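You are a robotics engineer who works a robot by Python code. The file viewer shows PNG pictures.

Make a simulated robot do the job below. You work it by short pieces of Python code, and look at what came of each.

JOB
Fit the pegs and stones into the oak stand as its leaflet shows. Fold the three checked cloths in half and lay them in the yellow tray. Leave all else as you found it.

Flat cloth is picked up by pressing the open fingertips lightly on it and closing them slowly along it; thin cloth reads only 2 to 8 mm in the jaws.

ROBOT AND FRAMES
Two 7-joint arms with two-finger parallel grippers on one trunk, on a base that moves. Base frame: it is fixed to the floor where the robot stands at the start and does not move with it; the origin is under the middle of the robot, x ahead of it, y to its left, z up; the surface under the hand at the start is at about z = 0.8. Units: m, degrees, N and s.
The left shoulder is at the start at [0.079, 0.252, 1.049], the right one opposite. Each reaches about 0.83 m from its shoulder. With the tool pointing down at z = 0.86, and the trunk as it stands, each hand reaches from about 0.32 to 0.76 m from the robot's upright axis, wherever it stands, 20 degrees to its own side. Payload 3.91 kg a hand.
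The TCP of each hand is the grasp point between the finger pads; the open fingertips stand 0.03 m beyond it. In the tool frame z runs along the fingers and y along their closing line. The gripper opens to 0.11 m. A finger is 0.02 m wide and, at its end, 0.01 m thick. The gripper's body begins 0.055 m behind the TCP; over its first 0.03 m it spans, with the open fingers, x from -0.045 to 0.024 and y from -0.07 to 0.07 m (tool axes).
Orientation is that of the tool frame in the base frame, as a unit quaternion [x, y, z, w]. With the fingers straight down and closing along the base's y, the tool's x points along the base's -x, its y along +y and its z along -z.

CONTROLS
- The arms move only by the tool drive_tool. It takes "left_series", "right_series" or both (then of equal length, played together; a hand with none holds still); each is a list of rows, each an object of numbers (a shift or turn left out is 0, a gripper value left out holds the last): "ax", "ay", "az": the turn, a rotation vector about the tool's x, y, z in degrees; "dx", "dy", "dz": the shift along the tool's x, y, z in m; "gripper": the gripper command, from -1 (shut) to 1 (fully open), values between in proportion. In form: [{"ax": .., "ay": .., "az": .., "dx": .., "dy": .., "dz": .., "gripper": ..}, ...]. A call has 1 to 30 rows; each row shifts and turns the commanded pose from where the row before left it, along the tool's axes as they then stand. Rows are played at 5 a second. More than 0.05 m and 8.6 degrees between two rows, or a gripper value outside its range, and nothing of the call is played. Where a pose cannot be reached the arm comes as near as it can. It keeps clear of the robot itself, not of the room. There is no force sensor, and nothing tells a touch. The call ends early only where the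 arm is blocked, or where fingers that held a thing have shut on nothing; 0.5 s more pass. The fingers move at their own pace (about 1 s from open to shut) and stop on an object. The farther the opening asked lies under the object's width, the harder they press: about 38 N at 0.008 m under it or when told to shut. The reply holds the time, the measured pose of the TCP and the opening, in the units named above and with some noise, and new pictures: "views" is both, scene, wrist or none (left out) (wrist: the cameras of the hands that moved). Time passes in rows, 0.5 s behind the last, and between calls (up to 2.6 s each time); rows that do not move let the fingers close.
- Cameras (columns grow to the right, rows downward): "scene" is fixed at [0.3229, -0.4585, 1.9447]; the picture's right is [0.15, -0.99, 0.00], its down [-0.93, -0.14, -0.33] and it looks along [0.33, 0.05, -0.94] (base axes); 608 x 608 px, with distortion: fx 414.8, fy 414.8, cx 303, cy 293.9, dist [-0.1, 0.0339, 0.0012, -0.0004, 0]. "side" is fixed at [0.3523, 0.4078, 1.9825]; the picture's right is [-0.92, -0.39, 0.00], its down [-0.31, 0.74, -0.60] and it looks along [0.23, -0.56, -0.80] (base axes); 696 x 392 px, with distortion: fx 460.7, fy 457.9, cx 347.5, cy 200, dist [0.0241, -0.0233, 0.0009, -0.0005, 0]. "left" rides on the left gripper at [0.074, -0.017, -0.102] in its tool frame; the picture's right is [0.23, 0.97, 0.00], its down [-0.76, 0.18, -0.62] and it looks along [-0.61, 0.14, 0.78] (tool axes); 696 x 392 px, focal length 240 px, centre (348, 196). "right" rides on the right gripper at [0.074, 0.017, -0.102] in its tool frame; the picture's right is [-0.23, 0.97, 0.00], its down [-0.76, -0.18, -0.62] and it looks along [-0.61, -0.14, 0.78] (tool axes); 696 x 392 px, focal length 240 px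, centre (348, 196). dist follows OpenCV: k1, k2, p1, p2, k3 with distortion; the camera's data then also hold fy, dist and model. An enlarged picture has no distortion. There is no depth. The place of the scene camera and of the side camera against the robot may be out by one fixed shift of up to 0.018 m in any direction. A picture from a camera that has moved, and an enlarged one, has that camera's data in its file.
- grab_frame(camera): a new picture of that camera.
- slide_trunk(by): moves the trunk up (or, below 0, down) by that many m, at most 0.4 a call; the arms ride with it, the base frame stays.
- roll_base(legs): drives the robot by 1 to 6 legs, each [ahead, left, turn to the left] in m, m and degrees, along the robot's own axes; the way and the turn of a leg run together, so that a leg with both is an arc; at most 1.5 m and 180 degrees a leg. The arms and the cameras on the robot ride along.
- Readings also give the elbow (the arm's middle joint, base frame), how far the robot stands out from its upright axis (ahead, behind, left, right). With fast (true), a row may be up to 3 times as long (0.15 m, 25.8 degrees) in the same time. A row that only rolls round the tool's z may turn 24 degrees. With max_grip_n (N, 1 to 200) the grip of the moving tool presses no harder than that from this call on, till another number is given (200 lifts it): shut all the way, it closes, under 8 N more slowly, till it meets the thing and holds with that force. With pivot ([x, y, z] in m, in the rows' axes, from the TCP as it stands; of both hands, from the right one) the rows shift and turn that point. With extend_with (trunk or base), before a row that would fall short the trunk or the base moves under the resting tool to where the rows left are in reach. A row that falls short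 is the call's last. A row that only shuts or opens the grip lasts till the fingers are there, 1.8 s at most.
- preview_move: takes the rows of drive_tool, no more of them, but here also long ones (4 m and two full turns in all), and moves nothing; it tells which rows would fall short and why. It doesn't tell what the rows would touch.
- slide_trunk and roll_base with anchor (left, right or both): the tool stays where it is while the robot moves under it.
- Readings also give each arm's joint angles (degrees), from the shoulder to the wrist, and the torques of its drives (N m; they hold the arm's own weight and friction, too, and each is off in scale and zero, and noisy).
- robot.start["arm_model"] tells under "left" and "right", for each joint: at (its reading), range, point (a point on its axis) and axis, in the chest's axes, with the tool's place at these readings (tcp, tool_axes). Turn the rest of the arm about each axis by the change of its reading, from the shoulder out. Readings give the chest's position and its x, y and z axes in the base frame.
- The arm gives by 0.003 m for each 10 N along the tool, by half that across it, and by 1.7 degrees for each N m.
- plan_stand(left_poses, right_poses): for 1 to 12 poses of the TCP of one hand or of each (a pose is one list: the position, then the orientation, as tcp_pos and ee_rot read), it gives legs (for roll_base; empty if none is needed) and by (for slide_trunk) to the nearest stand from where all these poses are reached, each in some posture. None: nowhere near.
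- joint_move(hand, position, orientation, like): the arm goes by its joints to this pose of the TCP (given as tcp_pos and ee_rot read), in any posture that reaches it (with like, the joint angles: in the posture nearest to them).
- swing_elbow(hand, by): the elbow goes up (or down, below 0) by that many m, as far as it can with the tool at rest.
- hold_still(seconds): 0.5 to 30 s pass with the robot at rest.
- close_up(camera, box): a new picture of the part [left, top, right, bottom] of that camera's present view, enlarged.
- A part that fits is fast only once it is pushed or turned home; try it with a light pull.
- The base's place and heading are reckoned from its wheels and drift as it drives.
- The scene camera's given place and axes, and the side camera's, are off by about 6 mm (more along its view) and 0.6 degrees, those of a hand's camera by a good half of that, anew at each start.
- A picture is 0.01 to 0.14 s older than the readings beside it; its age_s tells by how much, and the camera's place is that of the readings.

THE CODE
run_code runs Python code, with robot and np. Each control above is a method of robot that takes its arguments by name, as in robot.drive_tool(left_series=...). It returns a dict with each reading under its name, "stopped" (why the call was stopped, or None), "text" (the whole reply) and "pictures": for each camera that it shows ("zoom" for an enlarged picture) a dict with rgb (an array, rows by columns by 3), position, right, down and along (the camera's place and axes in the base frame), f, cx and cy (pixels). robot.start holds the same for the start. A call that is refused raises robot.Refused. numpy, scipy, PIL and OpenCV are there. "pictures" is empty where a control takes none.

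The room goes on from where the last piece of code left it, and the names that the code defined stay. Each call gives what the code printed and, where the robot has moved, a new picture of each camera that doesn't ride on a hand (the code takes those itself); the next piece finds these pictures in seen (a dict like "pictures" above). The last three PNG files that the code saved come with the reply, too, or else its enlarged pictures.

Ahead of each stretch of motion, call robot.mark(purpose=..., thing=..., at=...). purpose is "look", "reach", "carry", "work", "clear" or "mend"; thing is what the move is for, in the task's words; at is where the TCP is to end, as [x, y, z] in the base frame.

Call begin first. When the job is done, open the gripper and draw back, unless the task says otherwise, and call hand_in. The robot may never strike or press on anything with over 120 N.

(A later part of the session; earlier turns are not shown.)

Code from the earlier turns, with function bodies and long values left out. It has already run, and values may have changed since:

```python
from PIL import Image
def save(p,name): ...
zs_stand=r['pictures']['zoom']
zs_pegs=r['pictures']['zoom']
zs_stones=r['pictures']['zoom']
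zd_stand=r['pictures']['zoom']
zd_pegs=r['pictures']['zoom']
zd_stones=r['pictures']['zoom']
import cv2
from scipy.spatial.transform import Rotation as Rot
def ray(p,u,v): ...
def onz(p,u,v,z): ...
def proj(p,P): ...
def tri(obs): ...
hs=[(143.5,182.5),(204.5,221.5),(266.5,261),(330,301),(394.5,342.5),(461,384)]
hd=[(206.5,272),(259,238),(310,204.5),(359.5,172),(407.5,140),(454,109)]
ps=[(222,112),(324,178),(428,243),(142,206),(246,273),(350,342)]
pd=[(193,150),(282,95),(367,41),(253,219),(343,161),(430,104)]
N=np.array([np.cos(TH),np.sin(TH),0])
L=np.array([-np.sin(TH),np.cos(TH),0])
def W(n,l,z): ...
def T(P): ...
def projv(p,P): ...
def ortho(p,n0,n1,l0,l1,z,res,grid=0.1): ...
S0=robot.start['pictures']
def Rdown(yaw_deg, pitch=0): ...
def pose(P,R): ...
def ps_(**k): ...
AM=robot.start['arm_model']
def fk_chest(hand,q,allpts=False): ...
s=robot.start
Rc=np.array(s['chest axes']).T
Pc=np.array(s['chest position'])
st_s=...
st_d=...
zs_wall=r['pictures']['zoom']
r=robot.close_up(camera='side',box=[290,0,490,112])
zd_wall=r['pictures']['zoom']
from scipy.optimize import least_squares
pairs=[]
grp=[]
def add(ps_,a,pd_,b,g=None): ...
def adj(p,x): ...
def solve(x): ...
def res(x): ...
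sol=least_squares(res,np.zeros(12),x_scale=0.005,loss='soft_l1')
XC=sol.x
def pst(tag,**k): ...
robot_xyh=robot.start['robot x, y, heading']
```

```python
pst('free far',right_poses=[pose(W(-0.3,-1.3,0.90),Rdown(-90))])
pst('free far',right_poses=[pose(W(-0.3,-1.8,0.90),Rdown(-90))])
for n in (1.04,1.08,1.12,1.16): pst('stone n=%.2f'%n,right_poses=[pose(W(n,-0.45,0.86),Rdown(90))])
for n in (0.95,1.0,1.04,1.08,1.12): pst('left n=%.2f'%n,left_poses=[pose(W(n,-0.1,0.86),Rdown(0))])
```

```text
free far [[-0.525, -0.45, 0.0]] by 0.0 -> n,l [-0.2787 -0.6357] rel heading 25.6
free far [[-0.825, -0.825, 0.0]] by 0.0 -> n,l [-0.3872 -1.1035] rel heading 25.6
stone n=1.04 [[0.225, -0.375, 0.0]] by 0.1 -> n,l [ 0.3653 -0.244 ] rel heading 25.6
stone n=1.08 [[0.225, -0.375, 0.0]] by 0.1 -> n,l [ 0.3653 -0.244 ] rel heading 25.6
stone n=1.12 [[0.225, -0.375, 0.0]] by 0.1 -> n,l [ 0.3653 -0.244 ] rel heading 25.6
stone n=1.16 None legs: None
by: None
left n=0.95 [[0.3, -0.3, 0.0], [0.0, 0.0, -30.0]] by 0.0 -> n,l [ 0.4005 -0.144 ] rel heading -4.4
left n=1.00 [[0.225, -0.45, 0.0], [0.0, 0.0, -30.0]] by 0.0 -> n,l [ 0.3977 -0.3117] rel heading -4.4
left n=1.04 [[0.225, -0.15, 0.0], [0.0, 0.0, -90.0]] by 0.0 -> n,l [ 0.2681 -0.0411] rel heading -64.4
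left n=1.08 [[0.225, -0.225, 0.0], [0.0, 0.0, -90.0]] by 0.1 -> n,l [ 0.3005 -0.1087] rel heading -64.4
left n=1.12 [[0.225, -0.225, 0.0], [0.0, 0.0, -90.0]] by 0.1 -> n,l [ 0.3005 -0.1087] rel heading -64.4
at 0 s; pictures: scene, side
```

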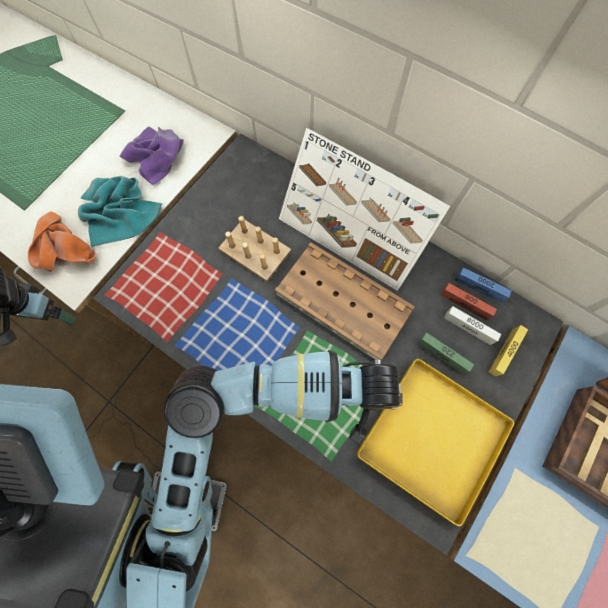

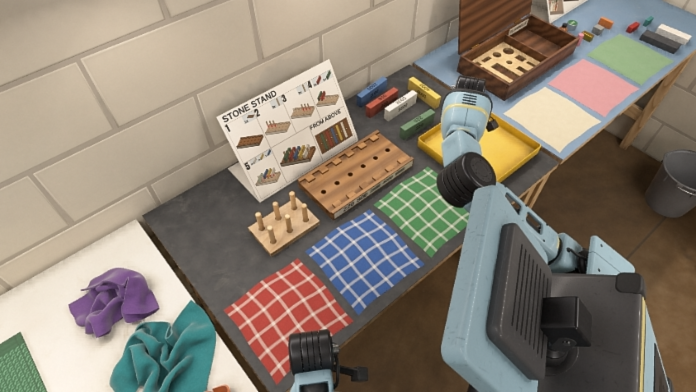

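```python
def ik(hand,P,R,q0,Pc_,Rc_,iters=150):
    Pt=Rc_.T@(P-Pc_);Rt=Rc_.T@R
    rng=np.array(AM[hand]['range']);q=np.array(q0,float);mid=rng.mean(1);half=(rng[:,1]-rng[:,0])/2
    for it in range(iters):
        p,Rr,pts,axs=fk_chest(hand,q,True)
        e=np.r_[Pt-p,0.3*Rot.from_matrix(Rt@Rr.T).as_rotvec()]
        J=np.vstack([np.cross(axs,p-pts).T,0.3*axs.T])
        Jp=J.T@np.linalg.inv(J@J.T+1e-4*np.eye(6))
        x=(q-mid)/half
        dq=Jp@e+(np.eye(7)-Jp@J)@(-0.15*x**7)*(it<iters-15)
        dq*=min(1,0.25/np.abs(dq).max())
        q=np.clip(q+np.degrees(dq),rng[:,0],rng[:,1])
    return q,np.linalg.norm(e),np.min(np.minimum(q-rng[:,0],rng[:,1]-q))
def chest_at(n,l,h):
    Rb=Rot.from_euler('z',h-25.8,degrees=True).as_matrix()
    return W(n,l,0)+Rb@Pc,Rb@Rc
def Rlean(yaw,lean): # fingers lean away from the robot along N
    return Rot.from_rotvec(-L*np.radians(lean)).as_matrix()@Rdown(yaw)
TL={'peg far':(W(0.878,0.207,0.9),Rdown(0)),'peg near':(W(0.816,0.087,0.9),Rdown(0)),'hole1':(W(0.856,-0.018,0.9),Rdown(0)),'hole6':(W(0.856,-0.297,0.9),Rdown(0)),'hole6 up':(W(0.856,-0.297,1.0),Rdown(0))}
TR={'green+':(W(0.878,-0.5,0.855),Rdown(90)),'green-':(W(0.878,-0.44,0.855),Rdown(-90)),'red+':(W(1.045,-0.48,0.855),Rdown(90)),'red-':(W(1.045,-0.42,0.855),Rdown(-90)),'blue+':(W(1.11,-0.5,0.86),Rlean(90,22)),'blue-':(W(1.11,-0.44,0.86),Rlean(-90,22)),'yellow':(W(0.95,-0.613,0.855),Rdown(0)),'slot1':(W(0.826,-0.045,0.89),Rdown(0)),'slot1 up':(W(0.826,-0.045,0.98),Rdown(0)),'slot5':(W(0.826,-0.27,0.89),Rdown(0))}
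for st in [(0.30,-0.2,0),(0.35,-0.2,0),(0.35,-0.22,8),(0.33,-0.22,25)]:
    print(st); pc,rc=chest_at(*st)
    for h,TT in(('left',TL),('right',TR)):
        for k,(P,R) in TT.items():
            q,e,m=ik(h,P,R,AM[h]['at'],pc,rc,60); print('  ',h,k,q.round(0),round(e,4),round(m))
r=robot.close_up(camera='scene',box=[90,215,370,495]); zs_cl=r['pictures']['zoom']; save(zs_cl,'a.png')
r=robot.close_up(camera='side',box=[210,160,490,392]); zd_cl=r['pictures']['zoom']; save(zd_cl,'b.png')
r=robot.close_up(camera='scene',box=[345,350,525,530]); zs_tray=r['pictures']['zoom']; save(zs_tray,'c.png')
r=robot.close_up(camera='side',box=[400,100,560,195]); zd_tray=r['pictures']['zoom']
```

```text
(0.3, -0.2, 0)
   left peg far [ 131.   56.  -95.   82.  -86.   92. -155.] 0.0 17
   left peg near [ 132.   54.  -95.  104.  -84.   91. -130.] 0.0 24
   left hole1 [ 133.   36.  -97.   93.  -82.   89. -123.] 0.0 26
   left hole6 [ 131.   -9.  -96.   57.  -79.   88. -115.] 0.0 14
   left hole6 up [ 142.  -12.  -94.   49.  -71.   96. -119.] 0.0 11
   right green+ [154. -23. 140.  88.  56.  59.  48.] 0.0071 0
   right green- [143. -23. 120.  99.  80.  70. 172.] 0.2134 0
   right red+ [126.  -6. 110.  18.  69.  86.  79.] 0.0237 16
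   right red- [123.  -9.  93.  12.  86.  88. 172.] 0.485 0
   right blue+ [124.  -5. 106.  19.  79.  64.  75.] 0.0207 17
   right blue- [122.  -8.  94.  13.  87.  65. 172.] 0.4839 0
   right yellow [128. -11. 102.  56.  80.  84. 136.] 0.0 12
   right slot1 [170. -23. 147. 117.  74.  55. 172.] 0.5496 0
   right slot1 up [170. -23. 147. 107.  69.  68. 172.] 0.4929 0
   right slot5 [170. -23. 147. 109.  60.  56. 158.] 0.2821 0
(0.35, -0.2, 0)
   left peg far [ 131.   64.  -94.   95.  -86.   93. -149.] 0.0 22
   left peg near [ 132.   60.  -94.  116.  -84.   92. -124.] 0.0 23
   left hole1 [ 133.   41.  -96.  106.  -82.   89. -115.] 0.0 26
   left hole6 [ 133.   -5.  -96.   72.  -79.   87. -104.] 0.0 18
   left hole6 up [ 143.   -6.  -93.   66.  -70.   94. -107.] 0.0 17
   right green+ [162. -23. 147. 102.  54.  51.  43.] 0.0046 0
   right green- [156. -23. 137. 109.  75.  59. 172.] 0.1813 0
   right red+ [129. -17. 109.  44.  74.  83.  66.] 0.0 6
   right red- [123. -23.  92.  44.  88.  89. 172.] 0.402 0
   right blue+ [128. -17. 106.  47.  88.  63.  59.] 0.0 6
   right blue- [127. -23. 103.  48.  89.  64. 172.] 0.3732 0
   right yellow [133. -17. 107.  75.  77.  79. 125.] 0.0 6
   right slot1 [170. -23. 147. 134.  85.  52. 172.] 0.6265 0
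   right slot1 up [170. -23. 147. 126.  77.  66. 172.] 0.5694 0
   right slot5 [170. -23. 147. 122.  67.  53. 153.] 0.3216 0
(0.35, -0.22, 8)
   left peg far [ 131.   51.  -95.   85.  -85.   92. -155.] 0.0 17
   left peg near [ 133.   49.  -95.  108.  -83.   90. -130.] 0.0 25
   left hole1 [ 133.   31.  -96.   97.  -82.   88. -122.] 0.0 27
   left hole6 [ 132.  -13.  -95.   64.  -79.   88. -111.] 0.0 10
   left hole6 up [ 143.  -15.  -92.   58.  -70.   95. -115.] 0.0 8
   right green+ [160. -23. 138. 110.  63.  53.  35.] 0.0032 0
   right green- [154. -23. 132. 115.  78.  61. 172.] 0.1669 0
   right red+ [133. -17. 111.  61.  73.  79.  58.] 0.0 6
   right red- [124. -23.  92.  61.  89.  89. 172.] 0.3562 0
   right blue+ [131. -17. 108.  63.  90.  62.  49.] 0.0 6
   right blue- [131. -23. 107.  64.  90.  62. 172.] 0.3307 0
   right yellow [133. -14. 105.  86.  79.  79. 119.] 0.0 9
   right slot1 [170. -23. 147. 125.  78.  54. 172.] 0.5182 0
   right slot1 up [170. -23. 147. 118.  72.  67. 172.] 0.4747 0
   right slot5 [170. -23. 147. 124.  66.  53. 155.] 0.2701 0
(0.33, -0.22, 25)
   left peg far [ 129.   14.  -94.   49.  -84.   92. -170.] 0.0 2
   left peg near [ 132.   19.  -95.   82.  -82.   88. -143.] 0.0 27
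   left hole1 [ 131.    1.  -95.   68.  -80.   88. -139.] 0.0 24
   left hole6 [ 130.  -23.  -91.   34.  -83.   91. -131.] 0.2031 0
   left hole6 up [ 144.  -23.  -90.   31.  -70.   97. -133.] 0.2366 0
   right green+ [141. -15. 108. 119.  80.  71.  16.] 0.0 8
   right green- [128. -23.  96. 121.  88.  84. 172.] 0.137 0
   right red+ [132.  -3. 104.  76.  77.  79.  44.] 0.0 20
   right red- [123. -12.  91.  78.  89.  89. 172.] 0.2979 0
   right blue+ [131.  -2. 103.  77.  97.  65.  36.] 0.0 21
   right blue- [136.  -8. 111.  79.  90.  58. 172.] 0.2556 0
   right yellow [132.   6.  99.  93.  82.  80. 108.] 0.0 29
   right slot1 [170. -23. 147. 110.  65.  56. 172.] 0.2755 0
   right slot1 up [170. -23. 147. 105.  61.  69. 172.] 0.2516 0
   right slot5 [170. -23. 147. 127.  61.  50. 151.] 0.1115 0
at 0 s; pictures: a.png, b.png, c.png
```

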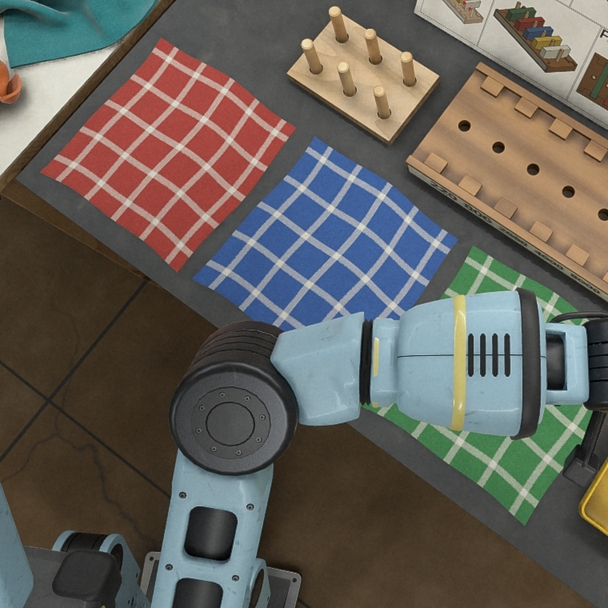

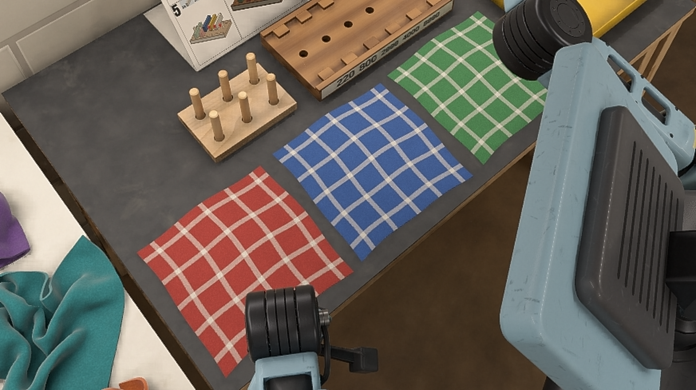

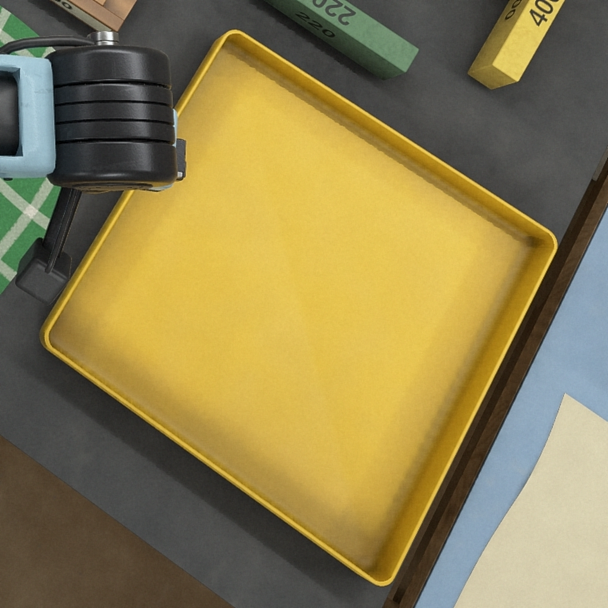

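```python
TL2={'peg far':(W(0.878,0.207,0.9),Rdown(30)),'peg near':(W(0.816,0.087,0.9),Rdown(30)),'hole1':(W(0.856,-0.018,0.9),Rdown(30)),'hole6':(W(0.856,-0.297,0.9),Rdown(0)),
'green':(W(0.878,-0.5,0.855),Rdown(90)),'red':(W(1.045,-0.48,0.855),Rdown(90)),'red up':(W(1.045,-0.48,0.96),Rdown(90)),'blue':(W(1.11,-0.5,0.86),Rlean(90,22)),'white':(W(0.99,-0.52,0.855),Rdown(90)),'yellow':(W(0.95,-0.613,0.855),Rdown(0)),'slot1':(W(0.826,-0.045,0.89),Rdown(0)),'slot1 up':(W(0.826,-0.045,0.98),Rdown(0)),'slot5':(W(0.826,-0.27,0.89),Rdown(0))}
for st in [(0.33,-0.35,-30),(0.32,-0.40,-35),(0.35,-0.45,-25),(0.30,-0.38,-45)]:
    print(st); pc,rc=chest_at(*st)
    for k,(P,R) in TL2.items():
        q,e,m=ik('left',P,R,AM['left']['at'],pc,rc,60); print('  ',k,q.round(0),round(e,4),round(m))
TR2=dict(TR)
for k in('green+','red+','blue+'): TR2.pop(k)
for st in [(0.33,-0.22,25),(0.34,-0.25,15)]:
    print(st); pc,rc=chest_at(*st)
    for k,(P,R) in TR2.items():
        q,e,m=ik('right',P,R,AM['left']['at'],pc,rc,60); print('  R',k,q.round(0),round(e,4),round(m))
```

```text
(0.33, -0.35, -30)
   peg far [ 108.  118.  -78.   83.  -83.   90. -154.] 0.0 18
   peg near [ 107.  128.  -77.  116.  -81.   86. -131.] 0.0 19
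   hole1 [ 110.  113.  -73.  121.  -83.   91. -111.] 0.0 23
   hole6 [132.  67. -93. 123. -84.  93. -94.] 0.0 21
   green [ 130.   31. -100.   93.  -85.   83.    2.] 0.0 32
   red [ 127.   23. -100.   50.  -82.   86.  -33.] 0.0 29
   red up [ 137.   21. -101.   45.  -76.   94.  -36.] 0.0 21
   blue [ 125.   20.  -99.   47. -102.   74.  -30.] 0.0 41
   white [ 128.   22. -100.   61.  -82.   85.  -22.] 0.0 30
   yellow [ 126.    6.  -98.   46.  -83.   86. -110.] 0.0 29
   slot1 [ 111.  114.  -75.  129.  -84.   89. -134.] 0.0 15
   slot1 up [  98.  116.  -49.  125.  -71.   98. -135.] 0.0 17
   slot5 [130.  73. -91. 131. -85.  93. -92.] 0.0 13
(0.32, -0.4, -35)
   peg far [ 109.  120.  -81.   67.  -83.   90. -167.] 0.0 5
   peg near [ 109.  135.  -81.  105.  -81.   87. -144.] 0.0 12
   hole1 [ 107.  125.  -76.  115.  -81.   87. -124.] 0.0 22
   hole6 [ 127.   85.  -86.  128.  -85.   96. -101.] 0.0 16
   green [129.  48. -99. 106. -87.  85.   2.] 0.0 30
   red [128.  41. -99.  66. -84.  86. -31.] 0.0 29
   red up [ 139.   39. -101.   63.  -79.   95.  -32.] 0.0 20
   blue [ 126.   39.  -98.   65. -105.   75.  -26.] 0.0 40
   white [128.  40. -99.  77. -85.  85. -19.] 0.0 30
   yellow [ 127.   26.  -98.   69.  -84.   85. -103.] 0.0 30
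   slot1 [ 110.  127.  -78.  124.  -83.   86. -148.] 0.0 20
   slot1 up [ 101.  129.  -59.  120.  -71.   95. -150.] 0.0 18
   slot5 [ 123.   92.  -83.  135.  -85.   95. -102.] 0.0 9
(0.35, -0.45, -25)
   peg far [ 109.  108.  -76.   61.  -87.   93. -171.] 0.0 1
   peg near [ 108.  125.  -78.  102.  -82.   87. -147.] 0.0 22
   hole1 [ 108.  115.  -74.  112.  -83.   90. -127.] 0.0 25
   hole6 [ 130.   78.  -89.  128.  -84.   95. -104.] 0.0 16
   green [130.  41. -99. 108. -86.  84.   1.] 0.0 31
   red [ 128.   34. -100.   68.  -84.   85.  -31.] 0.0 30
   red up [ 139.   32. -100.   65.  -77.   94.  -33.] 0.0 21
   blue [ 126.   31.  -98.   67. -105.   75.  -26.] 0.0 40
   white [ 129.   32. -100.   79.  -84.   84.  -19.] 0.0 31
   yellow [ 128.   19.  -99.   72.  -84.   85. -102.] 0.0 30
   slot1 [ 110.  118.  -77.  121.  -84.   88. -151.] 0.0 21
   slot1 up [  98.  120.  -54.  117.  -73.   96. -153.] 0.0 19
   slot5 [ 126.   85.  -87.  135.  -85.   94. -105.] 0.0 9
(0.3, -0.38, -45)
   peg far [ 113.  129.  -85.   62.  -83.   90. -171.] 0.0 1
   peg near [ 113.  145.  -84.  103.  -82.   88. -147.] 0.0 2
   hole1 [ 109.  136.  -80.  113.  -81.   86. -128.] 0.0 11
   hole6 [ 119.   99.  -78.  130.  -84.   96. -104.] 0.0 14
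   green [128.  61. -97. 109. -88.  87.   3.] 0.0 28
   red [127.  55. -98.  71. -86.  87. -30.] 0.0 28
   red up [139.  53. -99.  67. -82.  97. -31.] 0.0 18
   blue [ 125.   53.  -97.   70. -107.   76.  -25.] 0.0 39
   white [128.  54. -98.  81. -86.  86. -18.] 0.0 29
   yellow [ 127.   40.  -98.   74.  -85.   86. -101.] 0.0 29
   slot1 [ 113.  139.  -82.  122.  -83.   86. -152.] 0.0 8
   slot1 up [ 109.  139.  -65.  118.  -73.   98. -153.] 0.0 8
   slot5 [ 115.  106.  -76.  137.  -84.   92. -105.] 0.0 7
(0.33, -0.22, 25)
  R green- [124.  86. -91. 120. -90.  89. -30.] 0.0 24
  R red- [127.  62. -97.  78. -88.  87. -50.] 0.0 28
  R blue- [ 123.   66.  -92.   79. -104.   71.  -49.] 0.0 44
  R yellow [ 120.   94.  -87.   93.  -90.   89. -155.] 0.0 17
  R slot1 [133.  19. -98.  92. -81.  85. -83.] 0.0 30
  R slot1 up [142.  18. -95.  88. -72.  92. -86.] 0.0 23
  R slot5 [132.  59. -94. 125. -84.  90. -89.] 0.0 19
(0.34, -0.25, 15)
  R green- [128.  64. -96. 114. -89.  87. -25.] 0.0 28
  R red- [127.  42. -99.  67. -85.  86. -50.] 0.0 29
  R blue- [ 124.   45.  -95.   70. -103.   70.  -47.] 0.0 45
  R yellow [ 125.   75.  -92.   92.  -90.   89. -149.] 0.0 23
  R slot1 [132.  -1. -97.  73. -79.  86. -91.] 0.0 22
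  R slot1 up [141.  -2. -94.  69. -71.  92. -94.] 0.0 21
  R slot5 [133.  38. -96. 114. -83.  87. -90.] 0.0 28
at 0 s; pictures: none, as the robot has not moved
```

```python
last=robot.start
def upd(r):
    global last
    last={**last,**{k:v for k,v in r.items() if k not in('pictures',)}}
    return r
def leg_to(n,l,h,frac=1.0):
    x,y,h0=last['robot x, y, heading']
    d=Rot.from_euler('z',-h0,degrees=True).as_matrix()[:2,:2]@(W(n,l,0)[:2]-np.array([x,y]))
    th=np.radians(h-25.8-h0)
    V=np.eye(2) if abs(th)<1e-6 else np.array([[np.sin(th),-(1-np.cos(th))],[1-np.cos(th),np.sin(th)]])/th
    v=np.linalg.solve(V,d)
    return [float(v[0]*frac),float(v[1]*frac),float(np.degrees(th)*frac)]
def where():
    x,y,h=last['robot x, y, heading']
    print('t',last['t'],'base',T([x,y,0])[:2],round(h+25.8,1),'chest z',last['chest position'][2])
    for h in('left','right'): print(' ',h,T(last[h+'_tcp_pos']),'open',last[h+'_opening'],'q',last[h+'_joint angles'],'elbow',T(last[h+'_elbow']))
robot.mark(purpose='reach',thing='pegs',at=[float(x) for x in W(0.82,0.087,0.97)])
lg=leg_to(0.32,-0.38,-28,0.62); print(lg)
r=upd(robot.roll_base(legs=[lg])); print(r['stopped']); where()
pA=robot.grab_frame(camera='left')['pictures']['left']; save(pA,'a.png')
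print({a:b for a,b in pA.items() if a!='rgb'})
```

```text
[0.21062341611547802, -0.23809752798850384, -33.232]
None
t 2.8 base [ 0.2401 -0.1935] -7.4 chest z 1.0596
  left [ 0.7778 -0.0709  1.0218] open 0.11 q [147.5, 38.1, -95.4, 97.0, -69.8, 97.3, -120.7] elbow [0.6301 0.1946 1.1622]
  right [ 0.5962 -0.8252  1.0203] open 0.11 q [153.9, -0.2, 97.0, 86.4, 58.5, 85.8, 96.8] elbow [ 0.5728 -0.5183  1.216 ]
{'position': array([ 0.5971, -0.3764,  1.123 ]), 'right': array([ 0.3371,  0.9415, -0.0024]), 'down': array([ 0.7354, -0.2618,  0.625 ]), 'along': array([ 0.5877, -0.2124, -0.7806]), 'f': 239.6, 'cx': 348.0, 'cy': 196.0, 'age_s': 0.098}
at 3 s; pictures: scene, side, a.png
```

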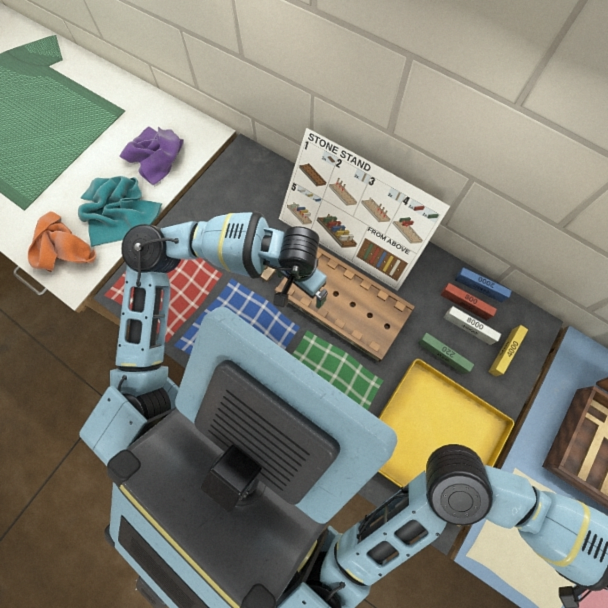

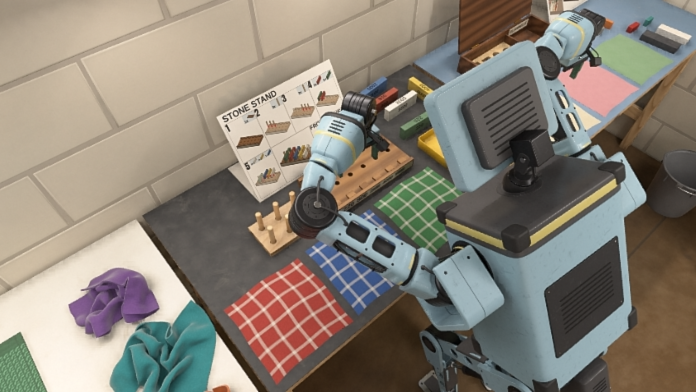

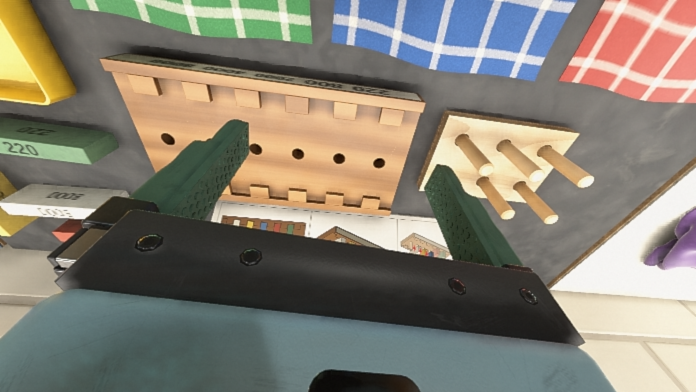

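```python
r=robot.close_up(camera='side',box=[360,220,660,392]); save(r['pictures']['zoom'],'a.png')
r=robot.close_up(camera='left',box=[90,40,440,237]); zA_stand=r['pictures']['zoom']; save(zA_stand,'b.png')
r=robot.close_up(camera='left',box=[400,100,630,230]); zA_pegs=r['pictures']['zoom']; save(zA_pegs,'c.png')
zA_h=robot.close_up(camera='left',box=[240,100,400,190])['pictures']['zoom']
zA_h6=robot.close_up(camera='left',box=[120,100,280,190])['pictures']['zoom']
print(last['stands out'])
```

```text
[0.56, 0.31, 0.5, 0.65]
at 3 s; pictures: a.png, b.png, c.png
```

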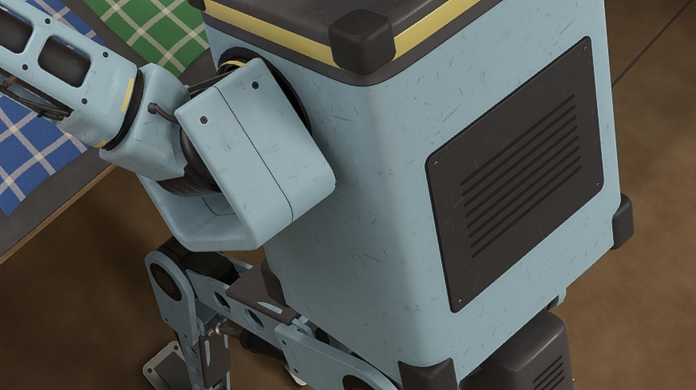

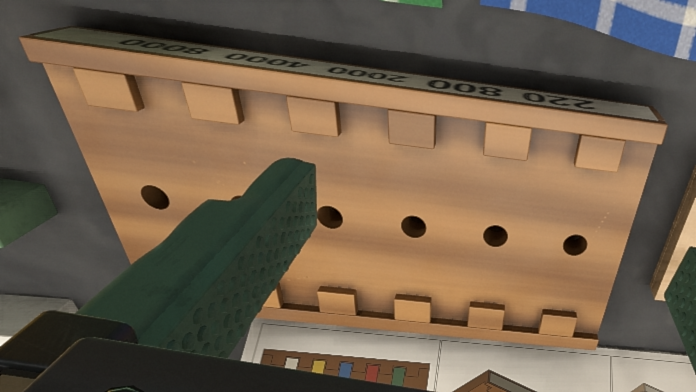

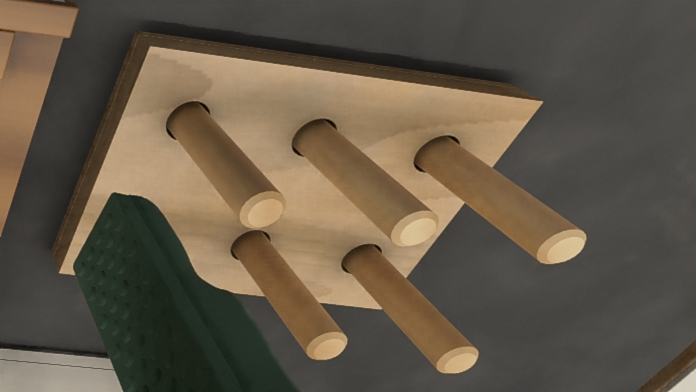

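```python
def sc(p): return adj(p,XC[:6])
def sd(p): return adj(p,XC[6:])
print(last['chest position'],last['chest axes'])
Pch=np.array(last['chest position']);Rch=np.array(last['chest axes']).T
for a,b in [((123,464),(514,235)),((112,535),(543,385))]:
    P,e=tri([(sc(seen['scene']),*a),(sd(seen['side']),*b)]); print(Rch.T@(P-Pch),e,T(P))
im=np.ascontiguousarray(seen['side']['rgb']).copy(); im=cv2.resize(im,None,fx=2,fy=2,interpolation=cv2.INTER_CUBIC)
def box(im,p,x0,x1,y,z0,z1,s,col):
    c=[np.array([x,yy,z]) for x in(x0,x1) for yy in(-y,y) for z in(z0,z1)]
    for i in range(8):
        for j in range(i):
            if bin(i^j).count('1')==1:
                a=proj(p,Pch+Rch@c[i])*s;b=proj(p,Pch+Rch@c[j])*s
                cv2.line(im,tuple(a.astype(int)),tuple(b.astype(int)),col,1)
box(im,sd(seen['side']),-0.115,0.115,0.18,-0.27,0.13,2,(255,0,0))
Image.fromarray(im[200:,600:]).save('a.png')
for u,v in[(200,372),(330,441),(450,552)]: print('edge',T(onz(sc(S0['scene']),u,v,0.811)))
```

```text
[0.1871, -0.3139, 1.0596] [[0.7037, -0.4558, -0.545], [0.5434, 0.8395, -0.0005], [0.4578, -0.2958, 0.8384]]
[-0.1228  0.149   0.1218] [0.0001, 0.0001] [ 0.2872 -0.0487  1.2286]
[-0.1298  0.1495 -0.2925] [0.0051, 0.0051] [ 0.0574 -0.0197  0.8851]
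edge [0.4706 0.0611 0.811 ]
edge [ 0.5171 -0.3289  0.811 ]
edge [ 0.4567 -0.7177  0.811 ]
at 3 s; pictures: a.png
```

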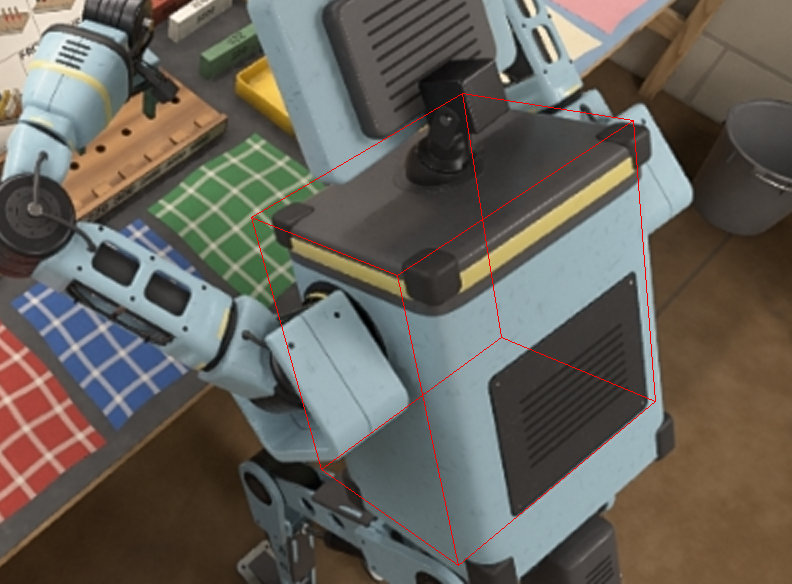

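```python
lg=leg_to(0.32,-0.38,-28); print(lg)
r=upd(robot.roll_base(legs=[lg])); print(r['stopped']); where()
pB=robot.grab_frame(camera='left')['pictures']['left']; save(pB,'a.png')
```

```text
[0.13350833395101905, -0.15425122800603622, -20.599999999999994]
None
t 5.2 base [ 0.3227 -0.3792] -27.4 chest z 1.0594
  left [ 0.8696 -0.4467  1.0215] open 0.11 q [147.5, 38.1, -95.4, 97.0, -69.8, 97.3, -120.7] elbow [ 0.8219 -0.1448  1.162 ]
  right [ 0.4404 -1.0926  1.0193] open 0.11 q [153.9, -0.2, 97.0, 86.4, 58.5, 85.8, 96.8] elbow [ 0.5236 -0.7954  1.2161]
at 5 s; pictures: scene, side, a.png
```

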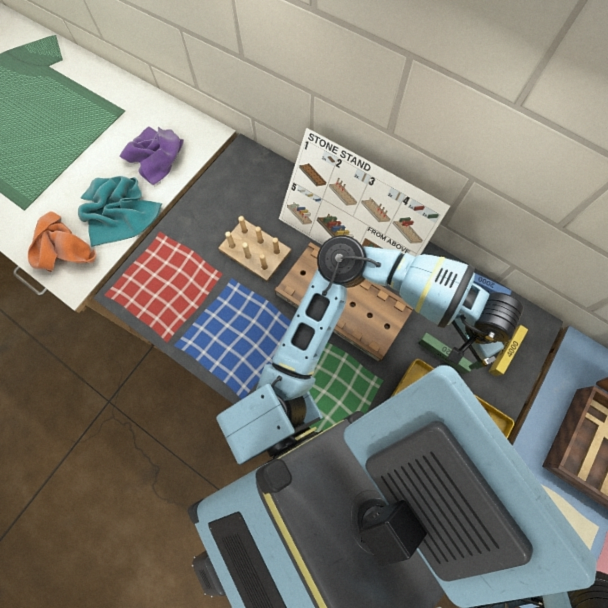

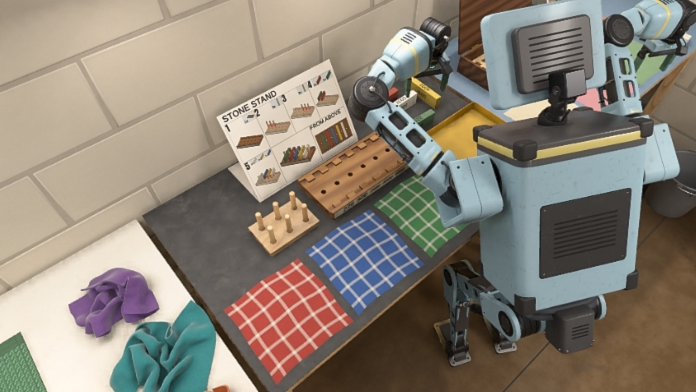

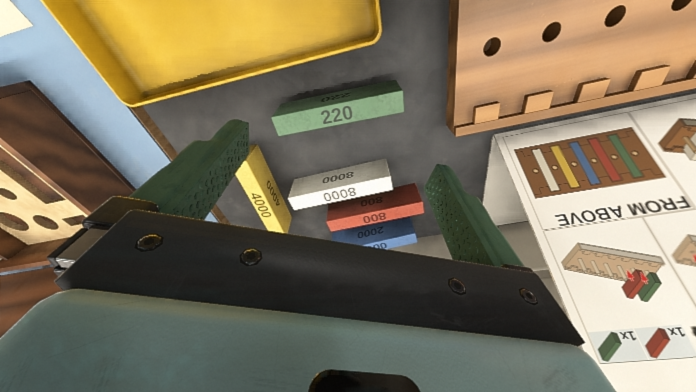

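```python
from scipy.ndimage import map_coordinates, gaussian_filter
zB_h=robot.close_up(camera='left',box=[470,0,696,127])['pictures']['zoom']
zB_st=robot.close_up(camera='left',box=[190,70,510,250])['pictures']['zoom']; save(zB_st,'b.png')
def gray(p): return gaussian_filter(np.asarray(p['rgb']).astype(float).mean(2),1.0)
def fit_circle(p,C0,r0,sign=1,win=0.004,angs=None,iters=3,g=None):
    g=gray(p) if g is None else g
    C=np.array(C0,float);r=r0
    A=np.radians(np.arange(0,360,5)) if angs is None else np.radians(angs)
    U=np.c_[np.cos(A)[:,None]*N+np.sin(A)[:,None]*L]
    for it in range(iters):
        rs=np.arange(r-win,r+win,0.00004)
        P=C+rs[None,:,None]*U[:,None,:]
        u,v=projv(p,P); I=map_coordinates(g,[v,u],order=1,mode='nearest')
        G=np.gradient(gaussian_filter(I,(0,2)),axis=1); G=np.abs(G) if sign==0 else G*sign
        k=G.argmax(1); E=C+rs[k][:,None]*U
        f=lambda x:(np.hypot(E[:,0]-x[0],E[:,1]-x[1])-x[2])/0.00015
        s=least_squares(f,[C[0],C[1],r],loss='cauchy',x_scale=0.001)
        C[:2]=s.x[:2];r=s.x[2];win=max(win*0.45,0.0006)
    return C,r,float(np.median(np.abs(f(s.x)))*0.15)
def draw_circle(im,p,C,r,col=(255,0,0),step=10):
    A=np.radians(np.arange(0,360,step));P=C+r*(np.cos(A)[:,None]*N+np.sin(A)[:,None]*L)
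    u,v=projv(p,P)
    for a,b in zip(u,v): cv2.circle(im,(int(round(a)),int(round(b))),0,col,2)
def img(p): return np.ascontiguousarray(np.asarray(p['rgb']).astype(np.uint8)).copy()
HA={0:(379,163),1:(339,159),2:(298,154),5:(168,139)}
HB={5:(492,46),4:(552,32),3:(616,16)}
Z0=0.83
obsH={i:[] for i in range(6)}
imA=img(zA_h);imB=img(zB_h)
for i,uv in HA.items():
    p=zA_h6 if i==5 else zA_h
    C,r_,e=fit_circle(p,onz(pA,*uv,Z0),0.008); print('A',i,T(C),r_,e); obsH[i].append((p,*proj(p,C)))
    draw_circle(imA,zA_h,C,r_)
for i,uv in HB.items():
    C,r_,e=fit_circle(zB_h,onz(pB,*uv,Z0),0.008); print('B',i,T(C),r_,e); obsH[i].append((zB_h,*proj(zB_h,C)))
    draw_circle(imB,zB_h,C,r_)
P,e=tri(obsH[5]);print(T(P),e)
Image.fromarray(np.vstack([imA,imB])).save('a.png')
for uv in [(264,211),(415,231),(564,248),(327,348),(459,362)]: print(T(onz(zA_pegs,*uv,P[2]+0.0655)))
```

```text
A 0 [ 0.871  -0.0175  0.83  ] 0.008646882670109 0.03532717974208399
A 1 [ 0.8698 -0.0742  0.83  ] 0.008658765577001537 0.03442593635181058
A 2 [ 0.8686 -0.131   0.83  ] 0.008664273056693374 0.032148293340640045
A 5 [ 0.8649 -0.301   0.83  ] 0.008651500727463788 0.0331762076858054
B 5 [ 0.865  -0.2909  0.83  ] 0.00868350369401051 0.035101308871610636
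B 4 [ 0.8659 -0.2342  0.83  ] 0.008676473417468992 0.03149079225662349
B 3 [ 0.8669 -0.1774  0.83  ] 0.008668201900015484 0.03240884745468655
[ 0.8618 -0.2951  0.8379] [0.0012, 0.0012]
[0.8243 0.0845 0.9034]
[0.8266 0.1432 0.9034]
[0.8278 0.2026 0.9034]
[0.8855 0.1418 0.9034]
[0.8872 0.2013 0.9034]
at 5 s; pictures: b.png, a.png
```

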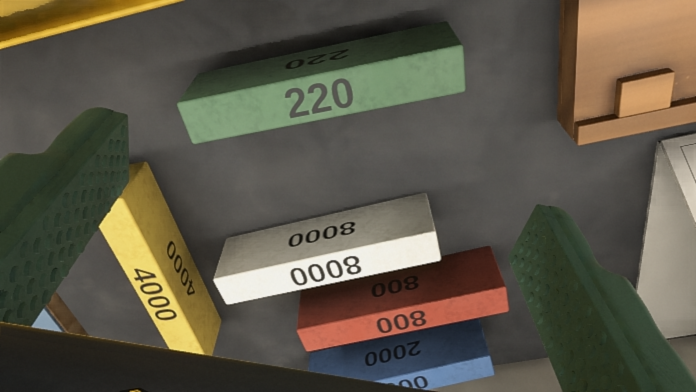

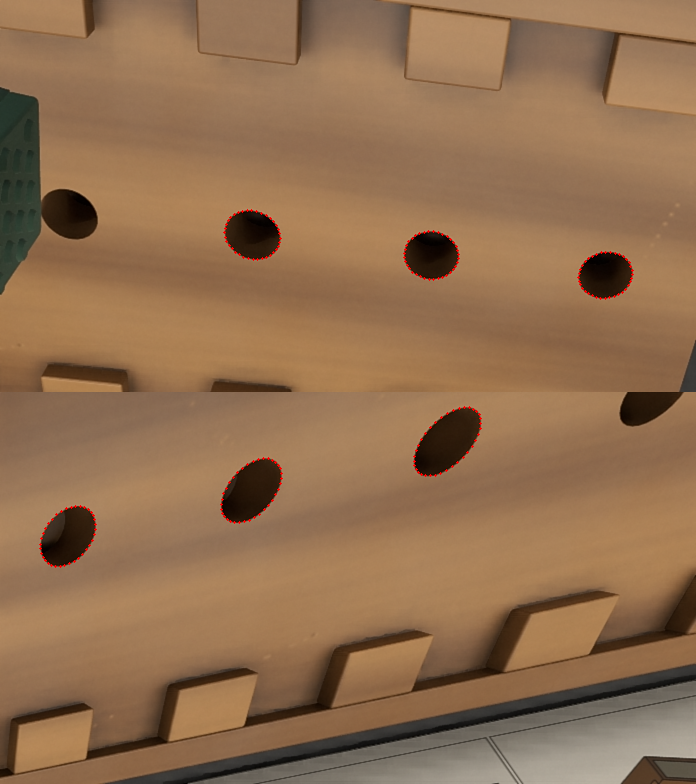

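```python
from scipy.spatial.transform import Slerp
CMD={};GR={'left':1.0,'right':1.0}
def meas(h): return np.array(last[h+'_tcp_pos']),Rot.from_quat(last[h+'_ee_rot']).as_matrix()
def sync(h=None):
    for k in([h] if h else['left','right']): CMD[k]=meas(k)
sync()
def gv(w): return float(np.clip(2*w/0.11-1,-1,1))
def dense(P0,R0,wps,blend):
    # polyline with rounded corners; returns positions, rotations, waypoint parameter
    Ps=[P0]+[np.array(w[0],float) for w in wps];Rs=[R0]+[w[1] for w in wps]
    n=len(Ps)-1; sl=Slerp(np.arange(n+1),Rot.from_matrix(np.array(Rs)))
    u=np.linspace(0,n,200*n+1); P=np.array([np.interp(u,np.arange(n+1),[p[k] for p in Ps]) for k in range(3)]).T
    for i in range(1,n):
        b=blend[i-1] if hasattr(blend,'__len__') else blend
        la,lb=np.linalg.norm(Ps[i]-Ps[i-1]),np.linalg.norm(Ps[i+1]-Ps[i])
        if b<=0 or min(la,lb)<1e-5: continue
        fa,fb=min(b/la,0.5),min(b/lb,0.5)
        A=Ps[i]+(Ps[i-1]-Ps[i])*fa;B=Ps[i]+(Ps[i+1]-Ps[i])*fb
        m=(u>=i-fa)&(u<=i+fb); t=((u[m]-(i-fa))/(fa+fb))[:,None]
        P[m]=(1-t)**2*A+2*t*(1-t)*Ps[i]+t*t*B
    return u,P,sl(u)
def plan(hw,v=0.22,w=38,acc=0.5,blend=0.03):
    # hw: {hand:[(P,R,opening or None[,vmax]),...]}, same count for both hands
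    D={h:dense(*CMD[h],wps,blend) for h,wps in hw.items()}
    h0=list(hw)[0];u=D[h0][0]
    ds=np.zeros(len(u)-1)
    for h,(u,P,R) in D.items():
        ds=np.maximum(ds,np.maximum(np.linalg.norm(np.diff(P,axis=0),axis=1),np.degrees((R[:-1].inv()*R[1:]).magnitude())*v/w))
    ds=np.maximum(ds,1e-7)
    vm=np.array([ (hw[h0][min(int(x),len(hw[h0])-1)][3] if len(hw[h0][min(int(x),len(hw[h0])-1)])>3 else v) for x in u])
    vv=vm.copy();vv[0]=min(vv[0],0.03);vv[-1]=min(vv[-1],0.02)
    for i in range(1,len(vv)): vv[i]=min(vv[i],np.sqrt(vv[i-1]**2+2*acc*ds[i-1]))
    for i in range(len(vv)-2,-1,-1): vv[i]=min(vv[i],np.sqrt(vv[i+1]**2+2*acc*ds[i]))
    t=np.r_[0,np.cumsum(2*ds/(vv[:-1]+vv[1:]))]
    k=max(1,int(np.ceil(t[-1]/0.2-0.02))); uu=np.interp(np.arange(1,k+1)*t[-1]/k,t,u)
    out={}
    for h,(u,P,R) in D.items():
        sl=Slerp(u,R); Pp,Rp=CMD[h]; rows=[];ends=[]
        gs=[GR[h]]
        for wp in hw[h]: gs.append(gs[-1] if wp[2] is None else gv(wp[2]))
        for x in uu:
            x=min(x,u[-1])
            Pn=np.array([np.interp(x,u,P[:,j]) for j in range(3)]);Rn=sl(x).as_matrix()
            d=Rp.T@(Pn-Pp);a=Rot.from_matrix(Rp.T@Rn).as_rotvec(degrees=True)
            row=dict(dx=float(d[0]),dy=float(d[1]),dz=float(d[2]),ax=float(a[0]),ay=float(a[1]),az=float(a[2]))
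            g=float(np.interp(x,np.arange(len(gs)),gs))
            if any(wp[2] is not None for wp in hw[h]): row['gripper']=g
            rows.append(row);ends.append((Pn,Rn,g));Pp,Rp=Pn,Rn
        out[h]=(rows,ends)
    return out
def preview(hw,**k):
    o=plan(hw,**k); r=robot.preview_move(**{h+'_series':o[h][0][:30] for h in o}); print(len(list(o.values())[0][0]),'rows:',r['text'])
def move(hw,grip_n=None,quiet=False,**k):
    o=plan(hw,**k); n=len(list(o.values())[0][0])
    for i in range(0,n,30):
        kw={h+'_series':o[h][0][i:i+30] for h in o}
        if grip_n: kw['max_grip_n']=grip_n
        r=upd(robot.drive_tool(**kw))
        for h in o:
            e=o[h][1][min(i+30,n)-1];CMD[h]=(e[0],e[1]);GR[h]=e[2]
        if r['stopped']:
            print('STOPPED',r['stopped'],r['text']);sync();break
    if not quiet:
        for h in o: rep(h,n)
    return r
def rep(h,n=0):
    P,R=meas(h)
    print(h,n,'t',last['t'],'at',T(P),'err mm',(T(P-CMD[h][0])*1000).round(1),'deg',Rot.from_matrix(R@CMD[h][1].T).as_rotvec(degrees=True).round(2),'open',last[h+'_opening'],'chest z',last['chest position'][2],'\n    q',last[h+'_joint angles'],'tau',last[h+'_joint torques'])
def grip(h,w,grip_n=None,rows=1):
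    hs_=[h] if isinstance(h,str) else h
    kw={k+'_series':[{'gripper':gv(w)}]*rows for k in hs_}
    if grip_n: kw['max_grip_n']=grip_n
    r=upd(robot.drive_tool(**kw))
    for k in hs_: GR[k]=gv(w); rep(k)
    if r['stopped']: print('STOPPED',r['stopped'])
    return r
def mark(p,t,P): robot.mark(purpose=p,thing=t,at=[float(x) for x in P])
def frame(c): return robot.grab_frame(camera=c)['pictures'][c]
def zoom_at(c,p,P,w=116):
    u,v=proj(p,P); H,Wd=p['rgb'].shape[:2]; h=w*H/Wd
    l=float(np.clip(u-w/2,0,Wd-w));t=float(np.clip(v-h/2,0,H-h))
    return robot.close_up(camera=c,box=[int(l),int(t),int(l)+int(w),int(t)+int(round(h))])['pictures']['zoom']
RP=Rdown(35)
hw={'left':[(W(0.83,-0.05,1.0),Rdown(25),0.05),(W(0.823,0.087,0.955),RP,0.04)]}
preview(hw,blend=0.1)
```

```text
15 rows: every row is in reach
at 5 s; pictures: scene, side
```

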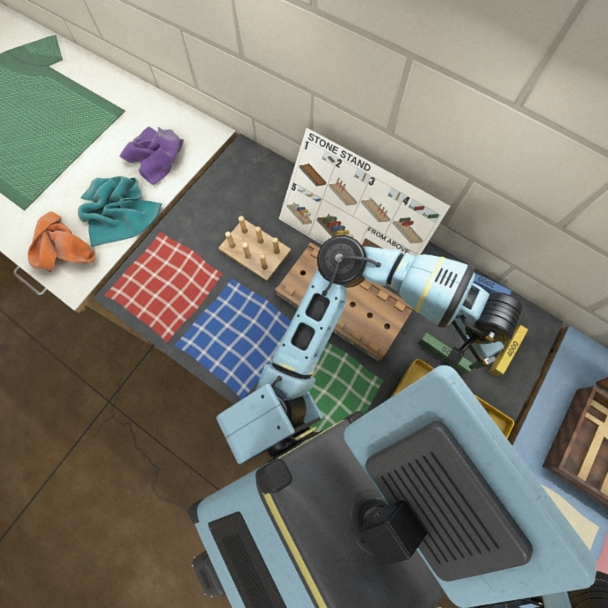

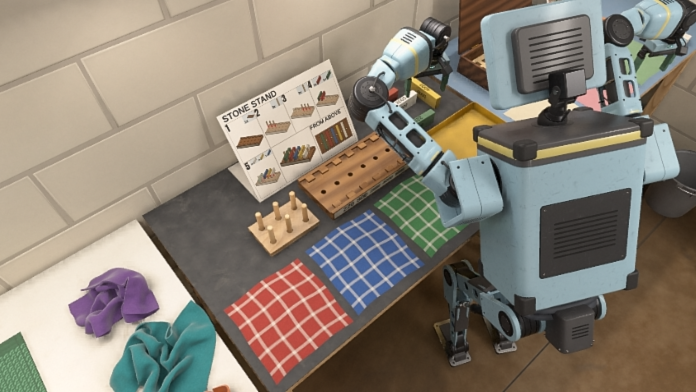

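```python
mark('reach','peg',W(0.823,0.087,0.955))
r=move(hw,blend=0.1)
pC=frame('left');save(pC,'a.png')
zC=zoom_at('left',pC,W(0.823,0.087,0.88),160);save(zC,'b.png')
```

```text
left 15 t 8.5 at [0.8233 0.0874 0.9539] err mm [ 0.3  0.4 -1.1] deg [-0.03  0.34 -0.02] open 0.0401 chest z 1.0603 
    q [108.3, 121.0, -67.0, 107.0, -79.5, 97.7, -129.6] tau [-0.45, 5.24, 8.07, -0.49, 0.11, -0.06, -0.08]
at 9 s; pictures: scene, side, a.png, b.png
```

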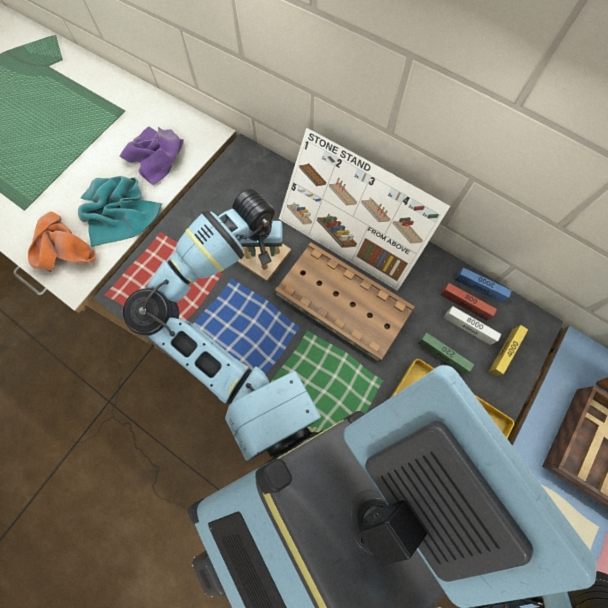

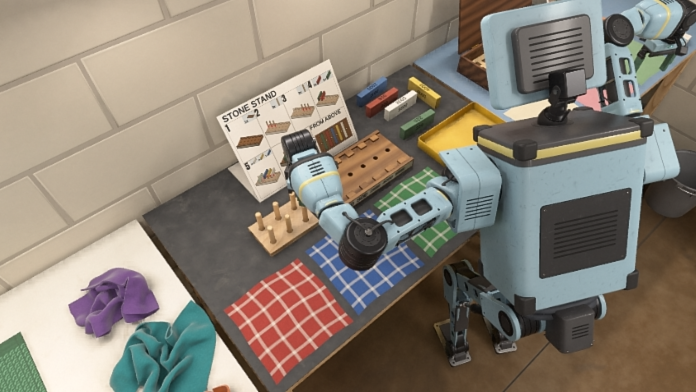

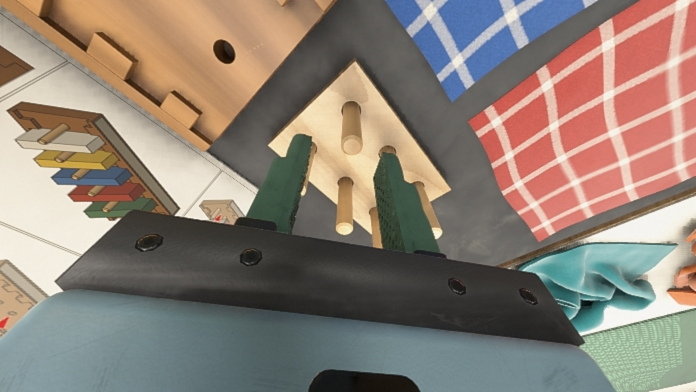

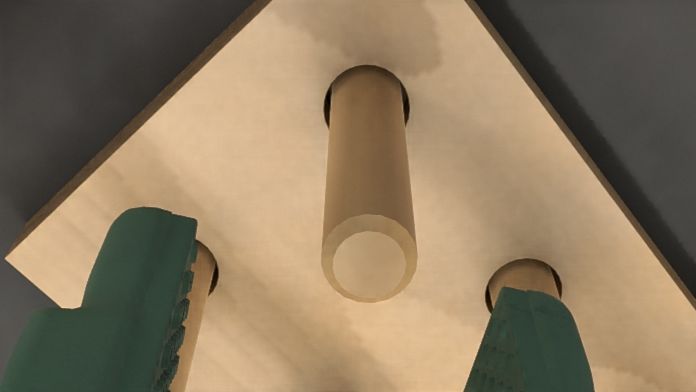

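```python
fs=[robot.grab_frame(camera='left') for i in range(4)]
print([k for k in fs[0]])
for f in fs: p=f['pictures']['left'];print(p['position'],p['along'],p['right'])
zC1=zoom_at('left',pC,W(0.823,0.087,0.88),116)
zCh=zoom_at('left',pC,W(0.868,-0.018,0.835),116)
zCf=robot.close_up(camera='left',box=[270,120,420,204])['pictures']['zoom'];save(zCf,'b.png')
im=img(zC1)
C,r_,e=fit_circle(zC1,onz(pC,352,146,0.903),0.006,sign=-1,win=0.001); print('top',T(C),r_,e);draw_circle(im,zC1,C,r_)
C2,r_,e=fit_circle(zC1,C-[0,0,0.002],0.008,sign=0,win=0.001); print('rim',T(C2),r_,e);draw_circle(im,zC1,C2,r_)
P,e=tri([(zC1,*proj(zC1,C)),(zA_pegs,264,211)]);print(T(P),e)
Ch,r_,e=fit_circle(zCh,onz(pC,224,51,0.835),0.0085); print('hole',T(Ch),r_,e)
P,e=tri([(zCh,*proj(zCh,Ch))]+obsH[0]);print(T(P),e)
Image.fromarray(im).save('a.png')
```

```text
['stopped', 'text', 'taken', 'pictures']
[ 0.7092 -0.308   1.0557] [ 0.5733  0.2352 -0.7848] [-0.38    0.925  -0.0005]
[ 0.7092 -0.308   1.0557] [ 0.5733  0.2352 -0.7848] [-0.38    0.925  -0.0005]
[ 0.7092 -0.308   1.0557] [ 0.5733  0.2352 -0.7848] [-0.38    0.925  -0.0005]
[ 0.7092 -0.308   1.0557] [ 0.5733  0.2352 -0.7848] [-0.38    0.925  -0.0005]
top [0.8219 0.0903 0.903 ] 0.005864711046604007 0.0017256836054562602
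rim [0.8219 0.0903 0.901 ] 0.00783202609838041 0.038016956008319905
[0.8266 0.092  0.8952] [0.0026, 0.0026]
hole [ 0.8648 -0.0133  0.835 ] 0.008554823592778274 0.011882750497860424
[ 0.8708 -0.0161  0.826 ] [0.0022, 0.0022]
at 9 s; pictures: b.png, a.png
```

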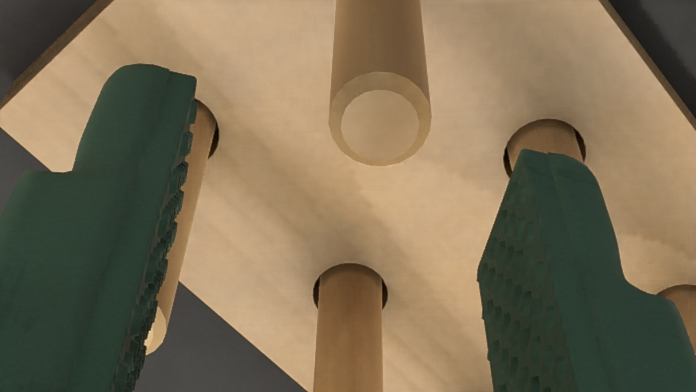

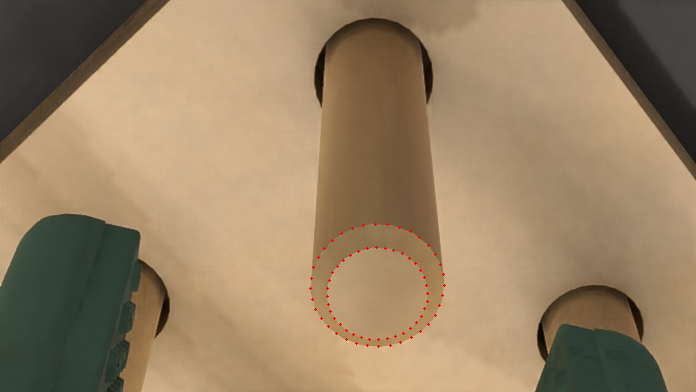

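```python
def to_tool(p,P,R):
    q=dict(p);q['position']=R.T@(np.array(p['position'])-P)
    for k in('right','down','along'): q[k]=R.T@np.array(p[k])
    return q
cT=to_tool(pC,*meas('left')); print({k:cT[k] for k in('position','right','down','along')})
s=robot.start; cT0=to_tool(S0['left'],np.array(s['left_tcp_pos']),Rot.from_quat(s['left_ee_rot']).as_matrix());print({k:cT0[k] for k in('position','right','down','along')})
def intool(z,dy=0):
    q=dict(z)
    for k in('position','right','down','along'): q[k]=np.array(cT[k])
    q['position']=q['position']-np.array([0,dy,0]);return q
for nm,a,b,sg in[('R +x',(521,150),(540,205),1),('R -x',(478,268),(511,256),1),('L +x',(196,75),(128,113),-1)]:
    P,e=tri([(intool(zCf,sg*0.02),*a),(intool(zB_st,sg*0.055),*b)]);print(nm,P,e)
for nm,z,a in[('R+x',zCf,(521,150)),('R-x',zCf,(478,268)),('L+x',zCf,(196,75)),('R+x',zB_st,(540,205)),('R-x',zB_st,(511,256)),('L+x',zB_st,(128,113)),('L-x',zB_st,(128,160))]:
    print(nm,onz(intool(z),*a,0.03))
```

```text
{'position': array([ 0.0743, -0.0168, -0.1014]), 'right': array([0.2276, 0.9738, 0.0023]), 'down': array([-0.7605,  0.1792, -0.6242]), 'along': array([-0.6082,  0.1404,  0.7812])}
{'position': array([ 0.0744, -0.0168, -0.1015]), 'right': array([0.2264, 0.9741, 0.0016]), 'down': array([-0.7618,  0.1781, -0.6228]), 'along': array([-0.6068,  0.1397,  0.7824])}
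R +x [ 0.0142 -0.0028  0.0222] [0.0, 0.0]
R -x [-0.0045 -0.0026  0.0232] [0.0001, 0.0001]
L +x [ 0.0128 -0.0036  0.0266] [0.0001, 0.0001]
R+x [0.0104 0.0194 0.03  ]
R-x [-0.0089  0.0193  0.03  ]
L+x [ 0.0111 -0.0238  0.03  ]
R+x [0.0104 0.0566 0.03  ]
R-x [-0.0087  0.0562  0.03  ]
L+x [ 0.0113 -0.0597  0.03  ]
L-x [-0.0024 -0.06    0.03  ]
at 9 s; pictures: none, as the robot has not moved
```

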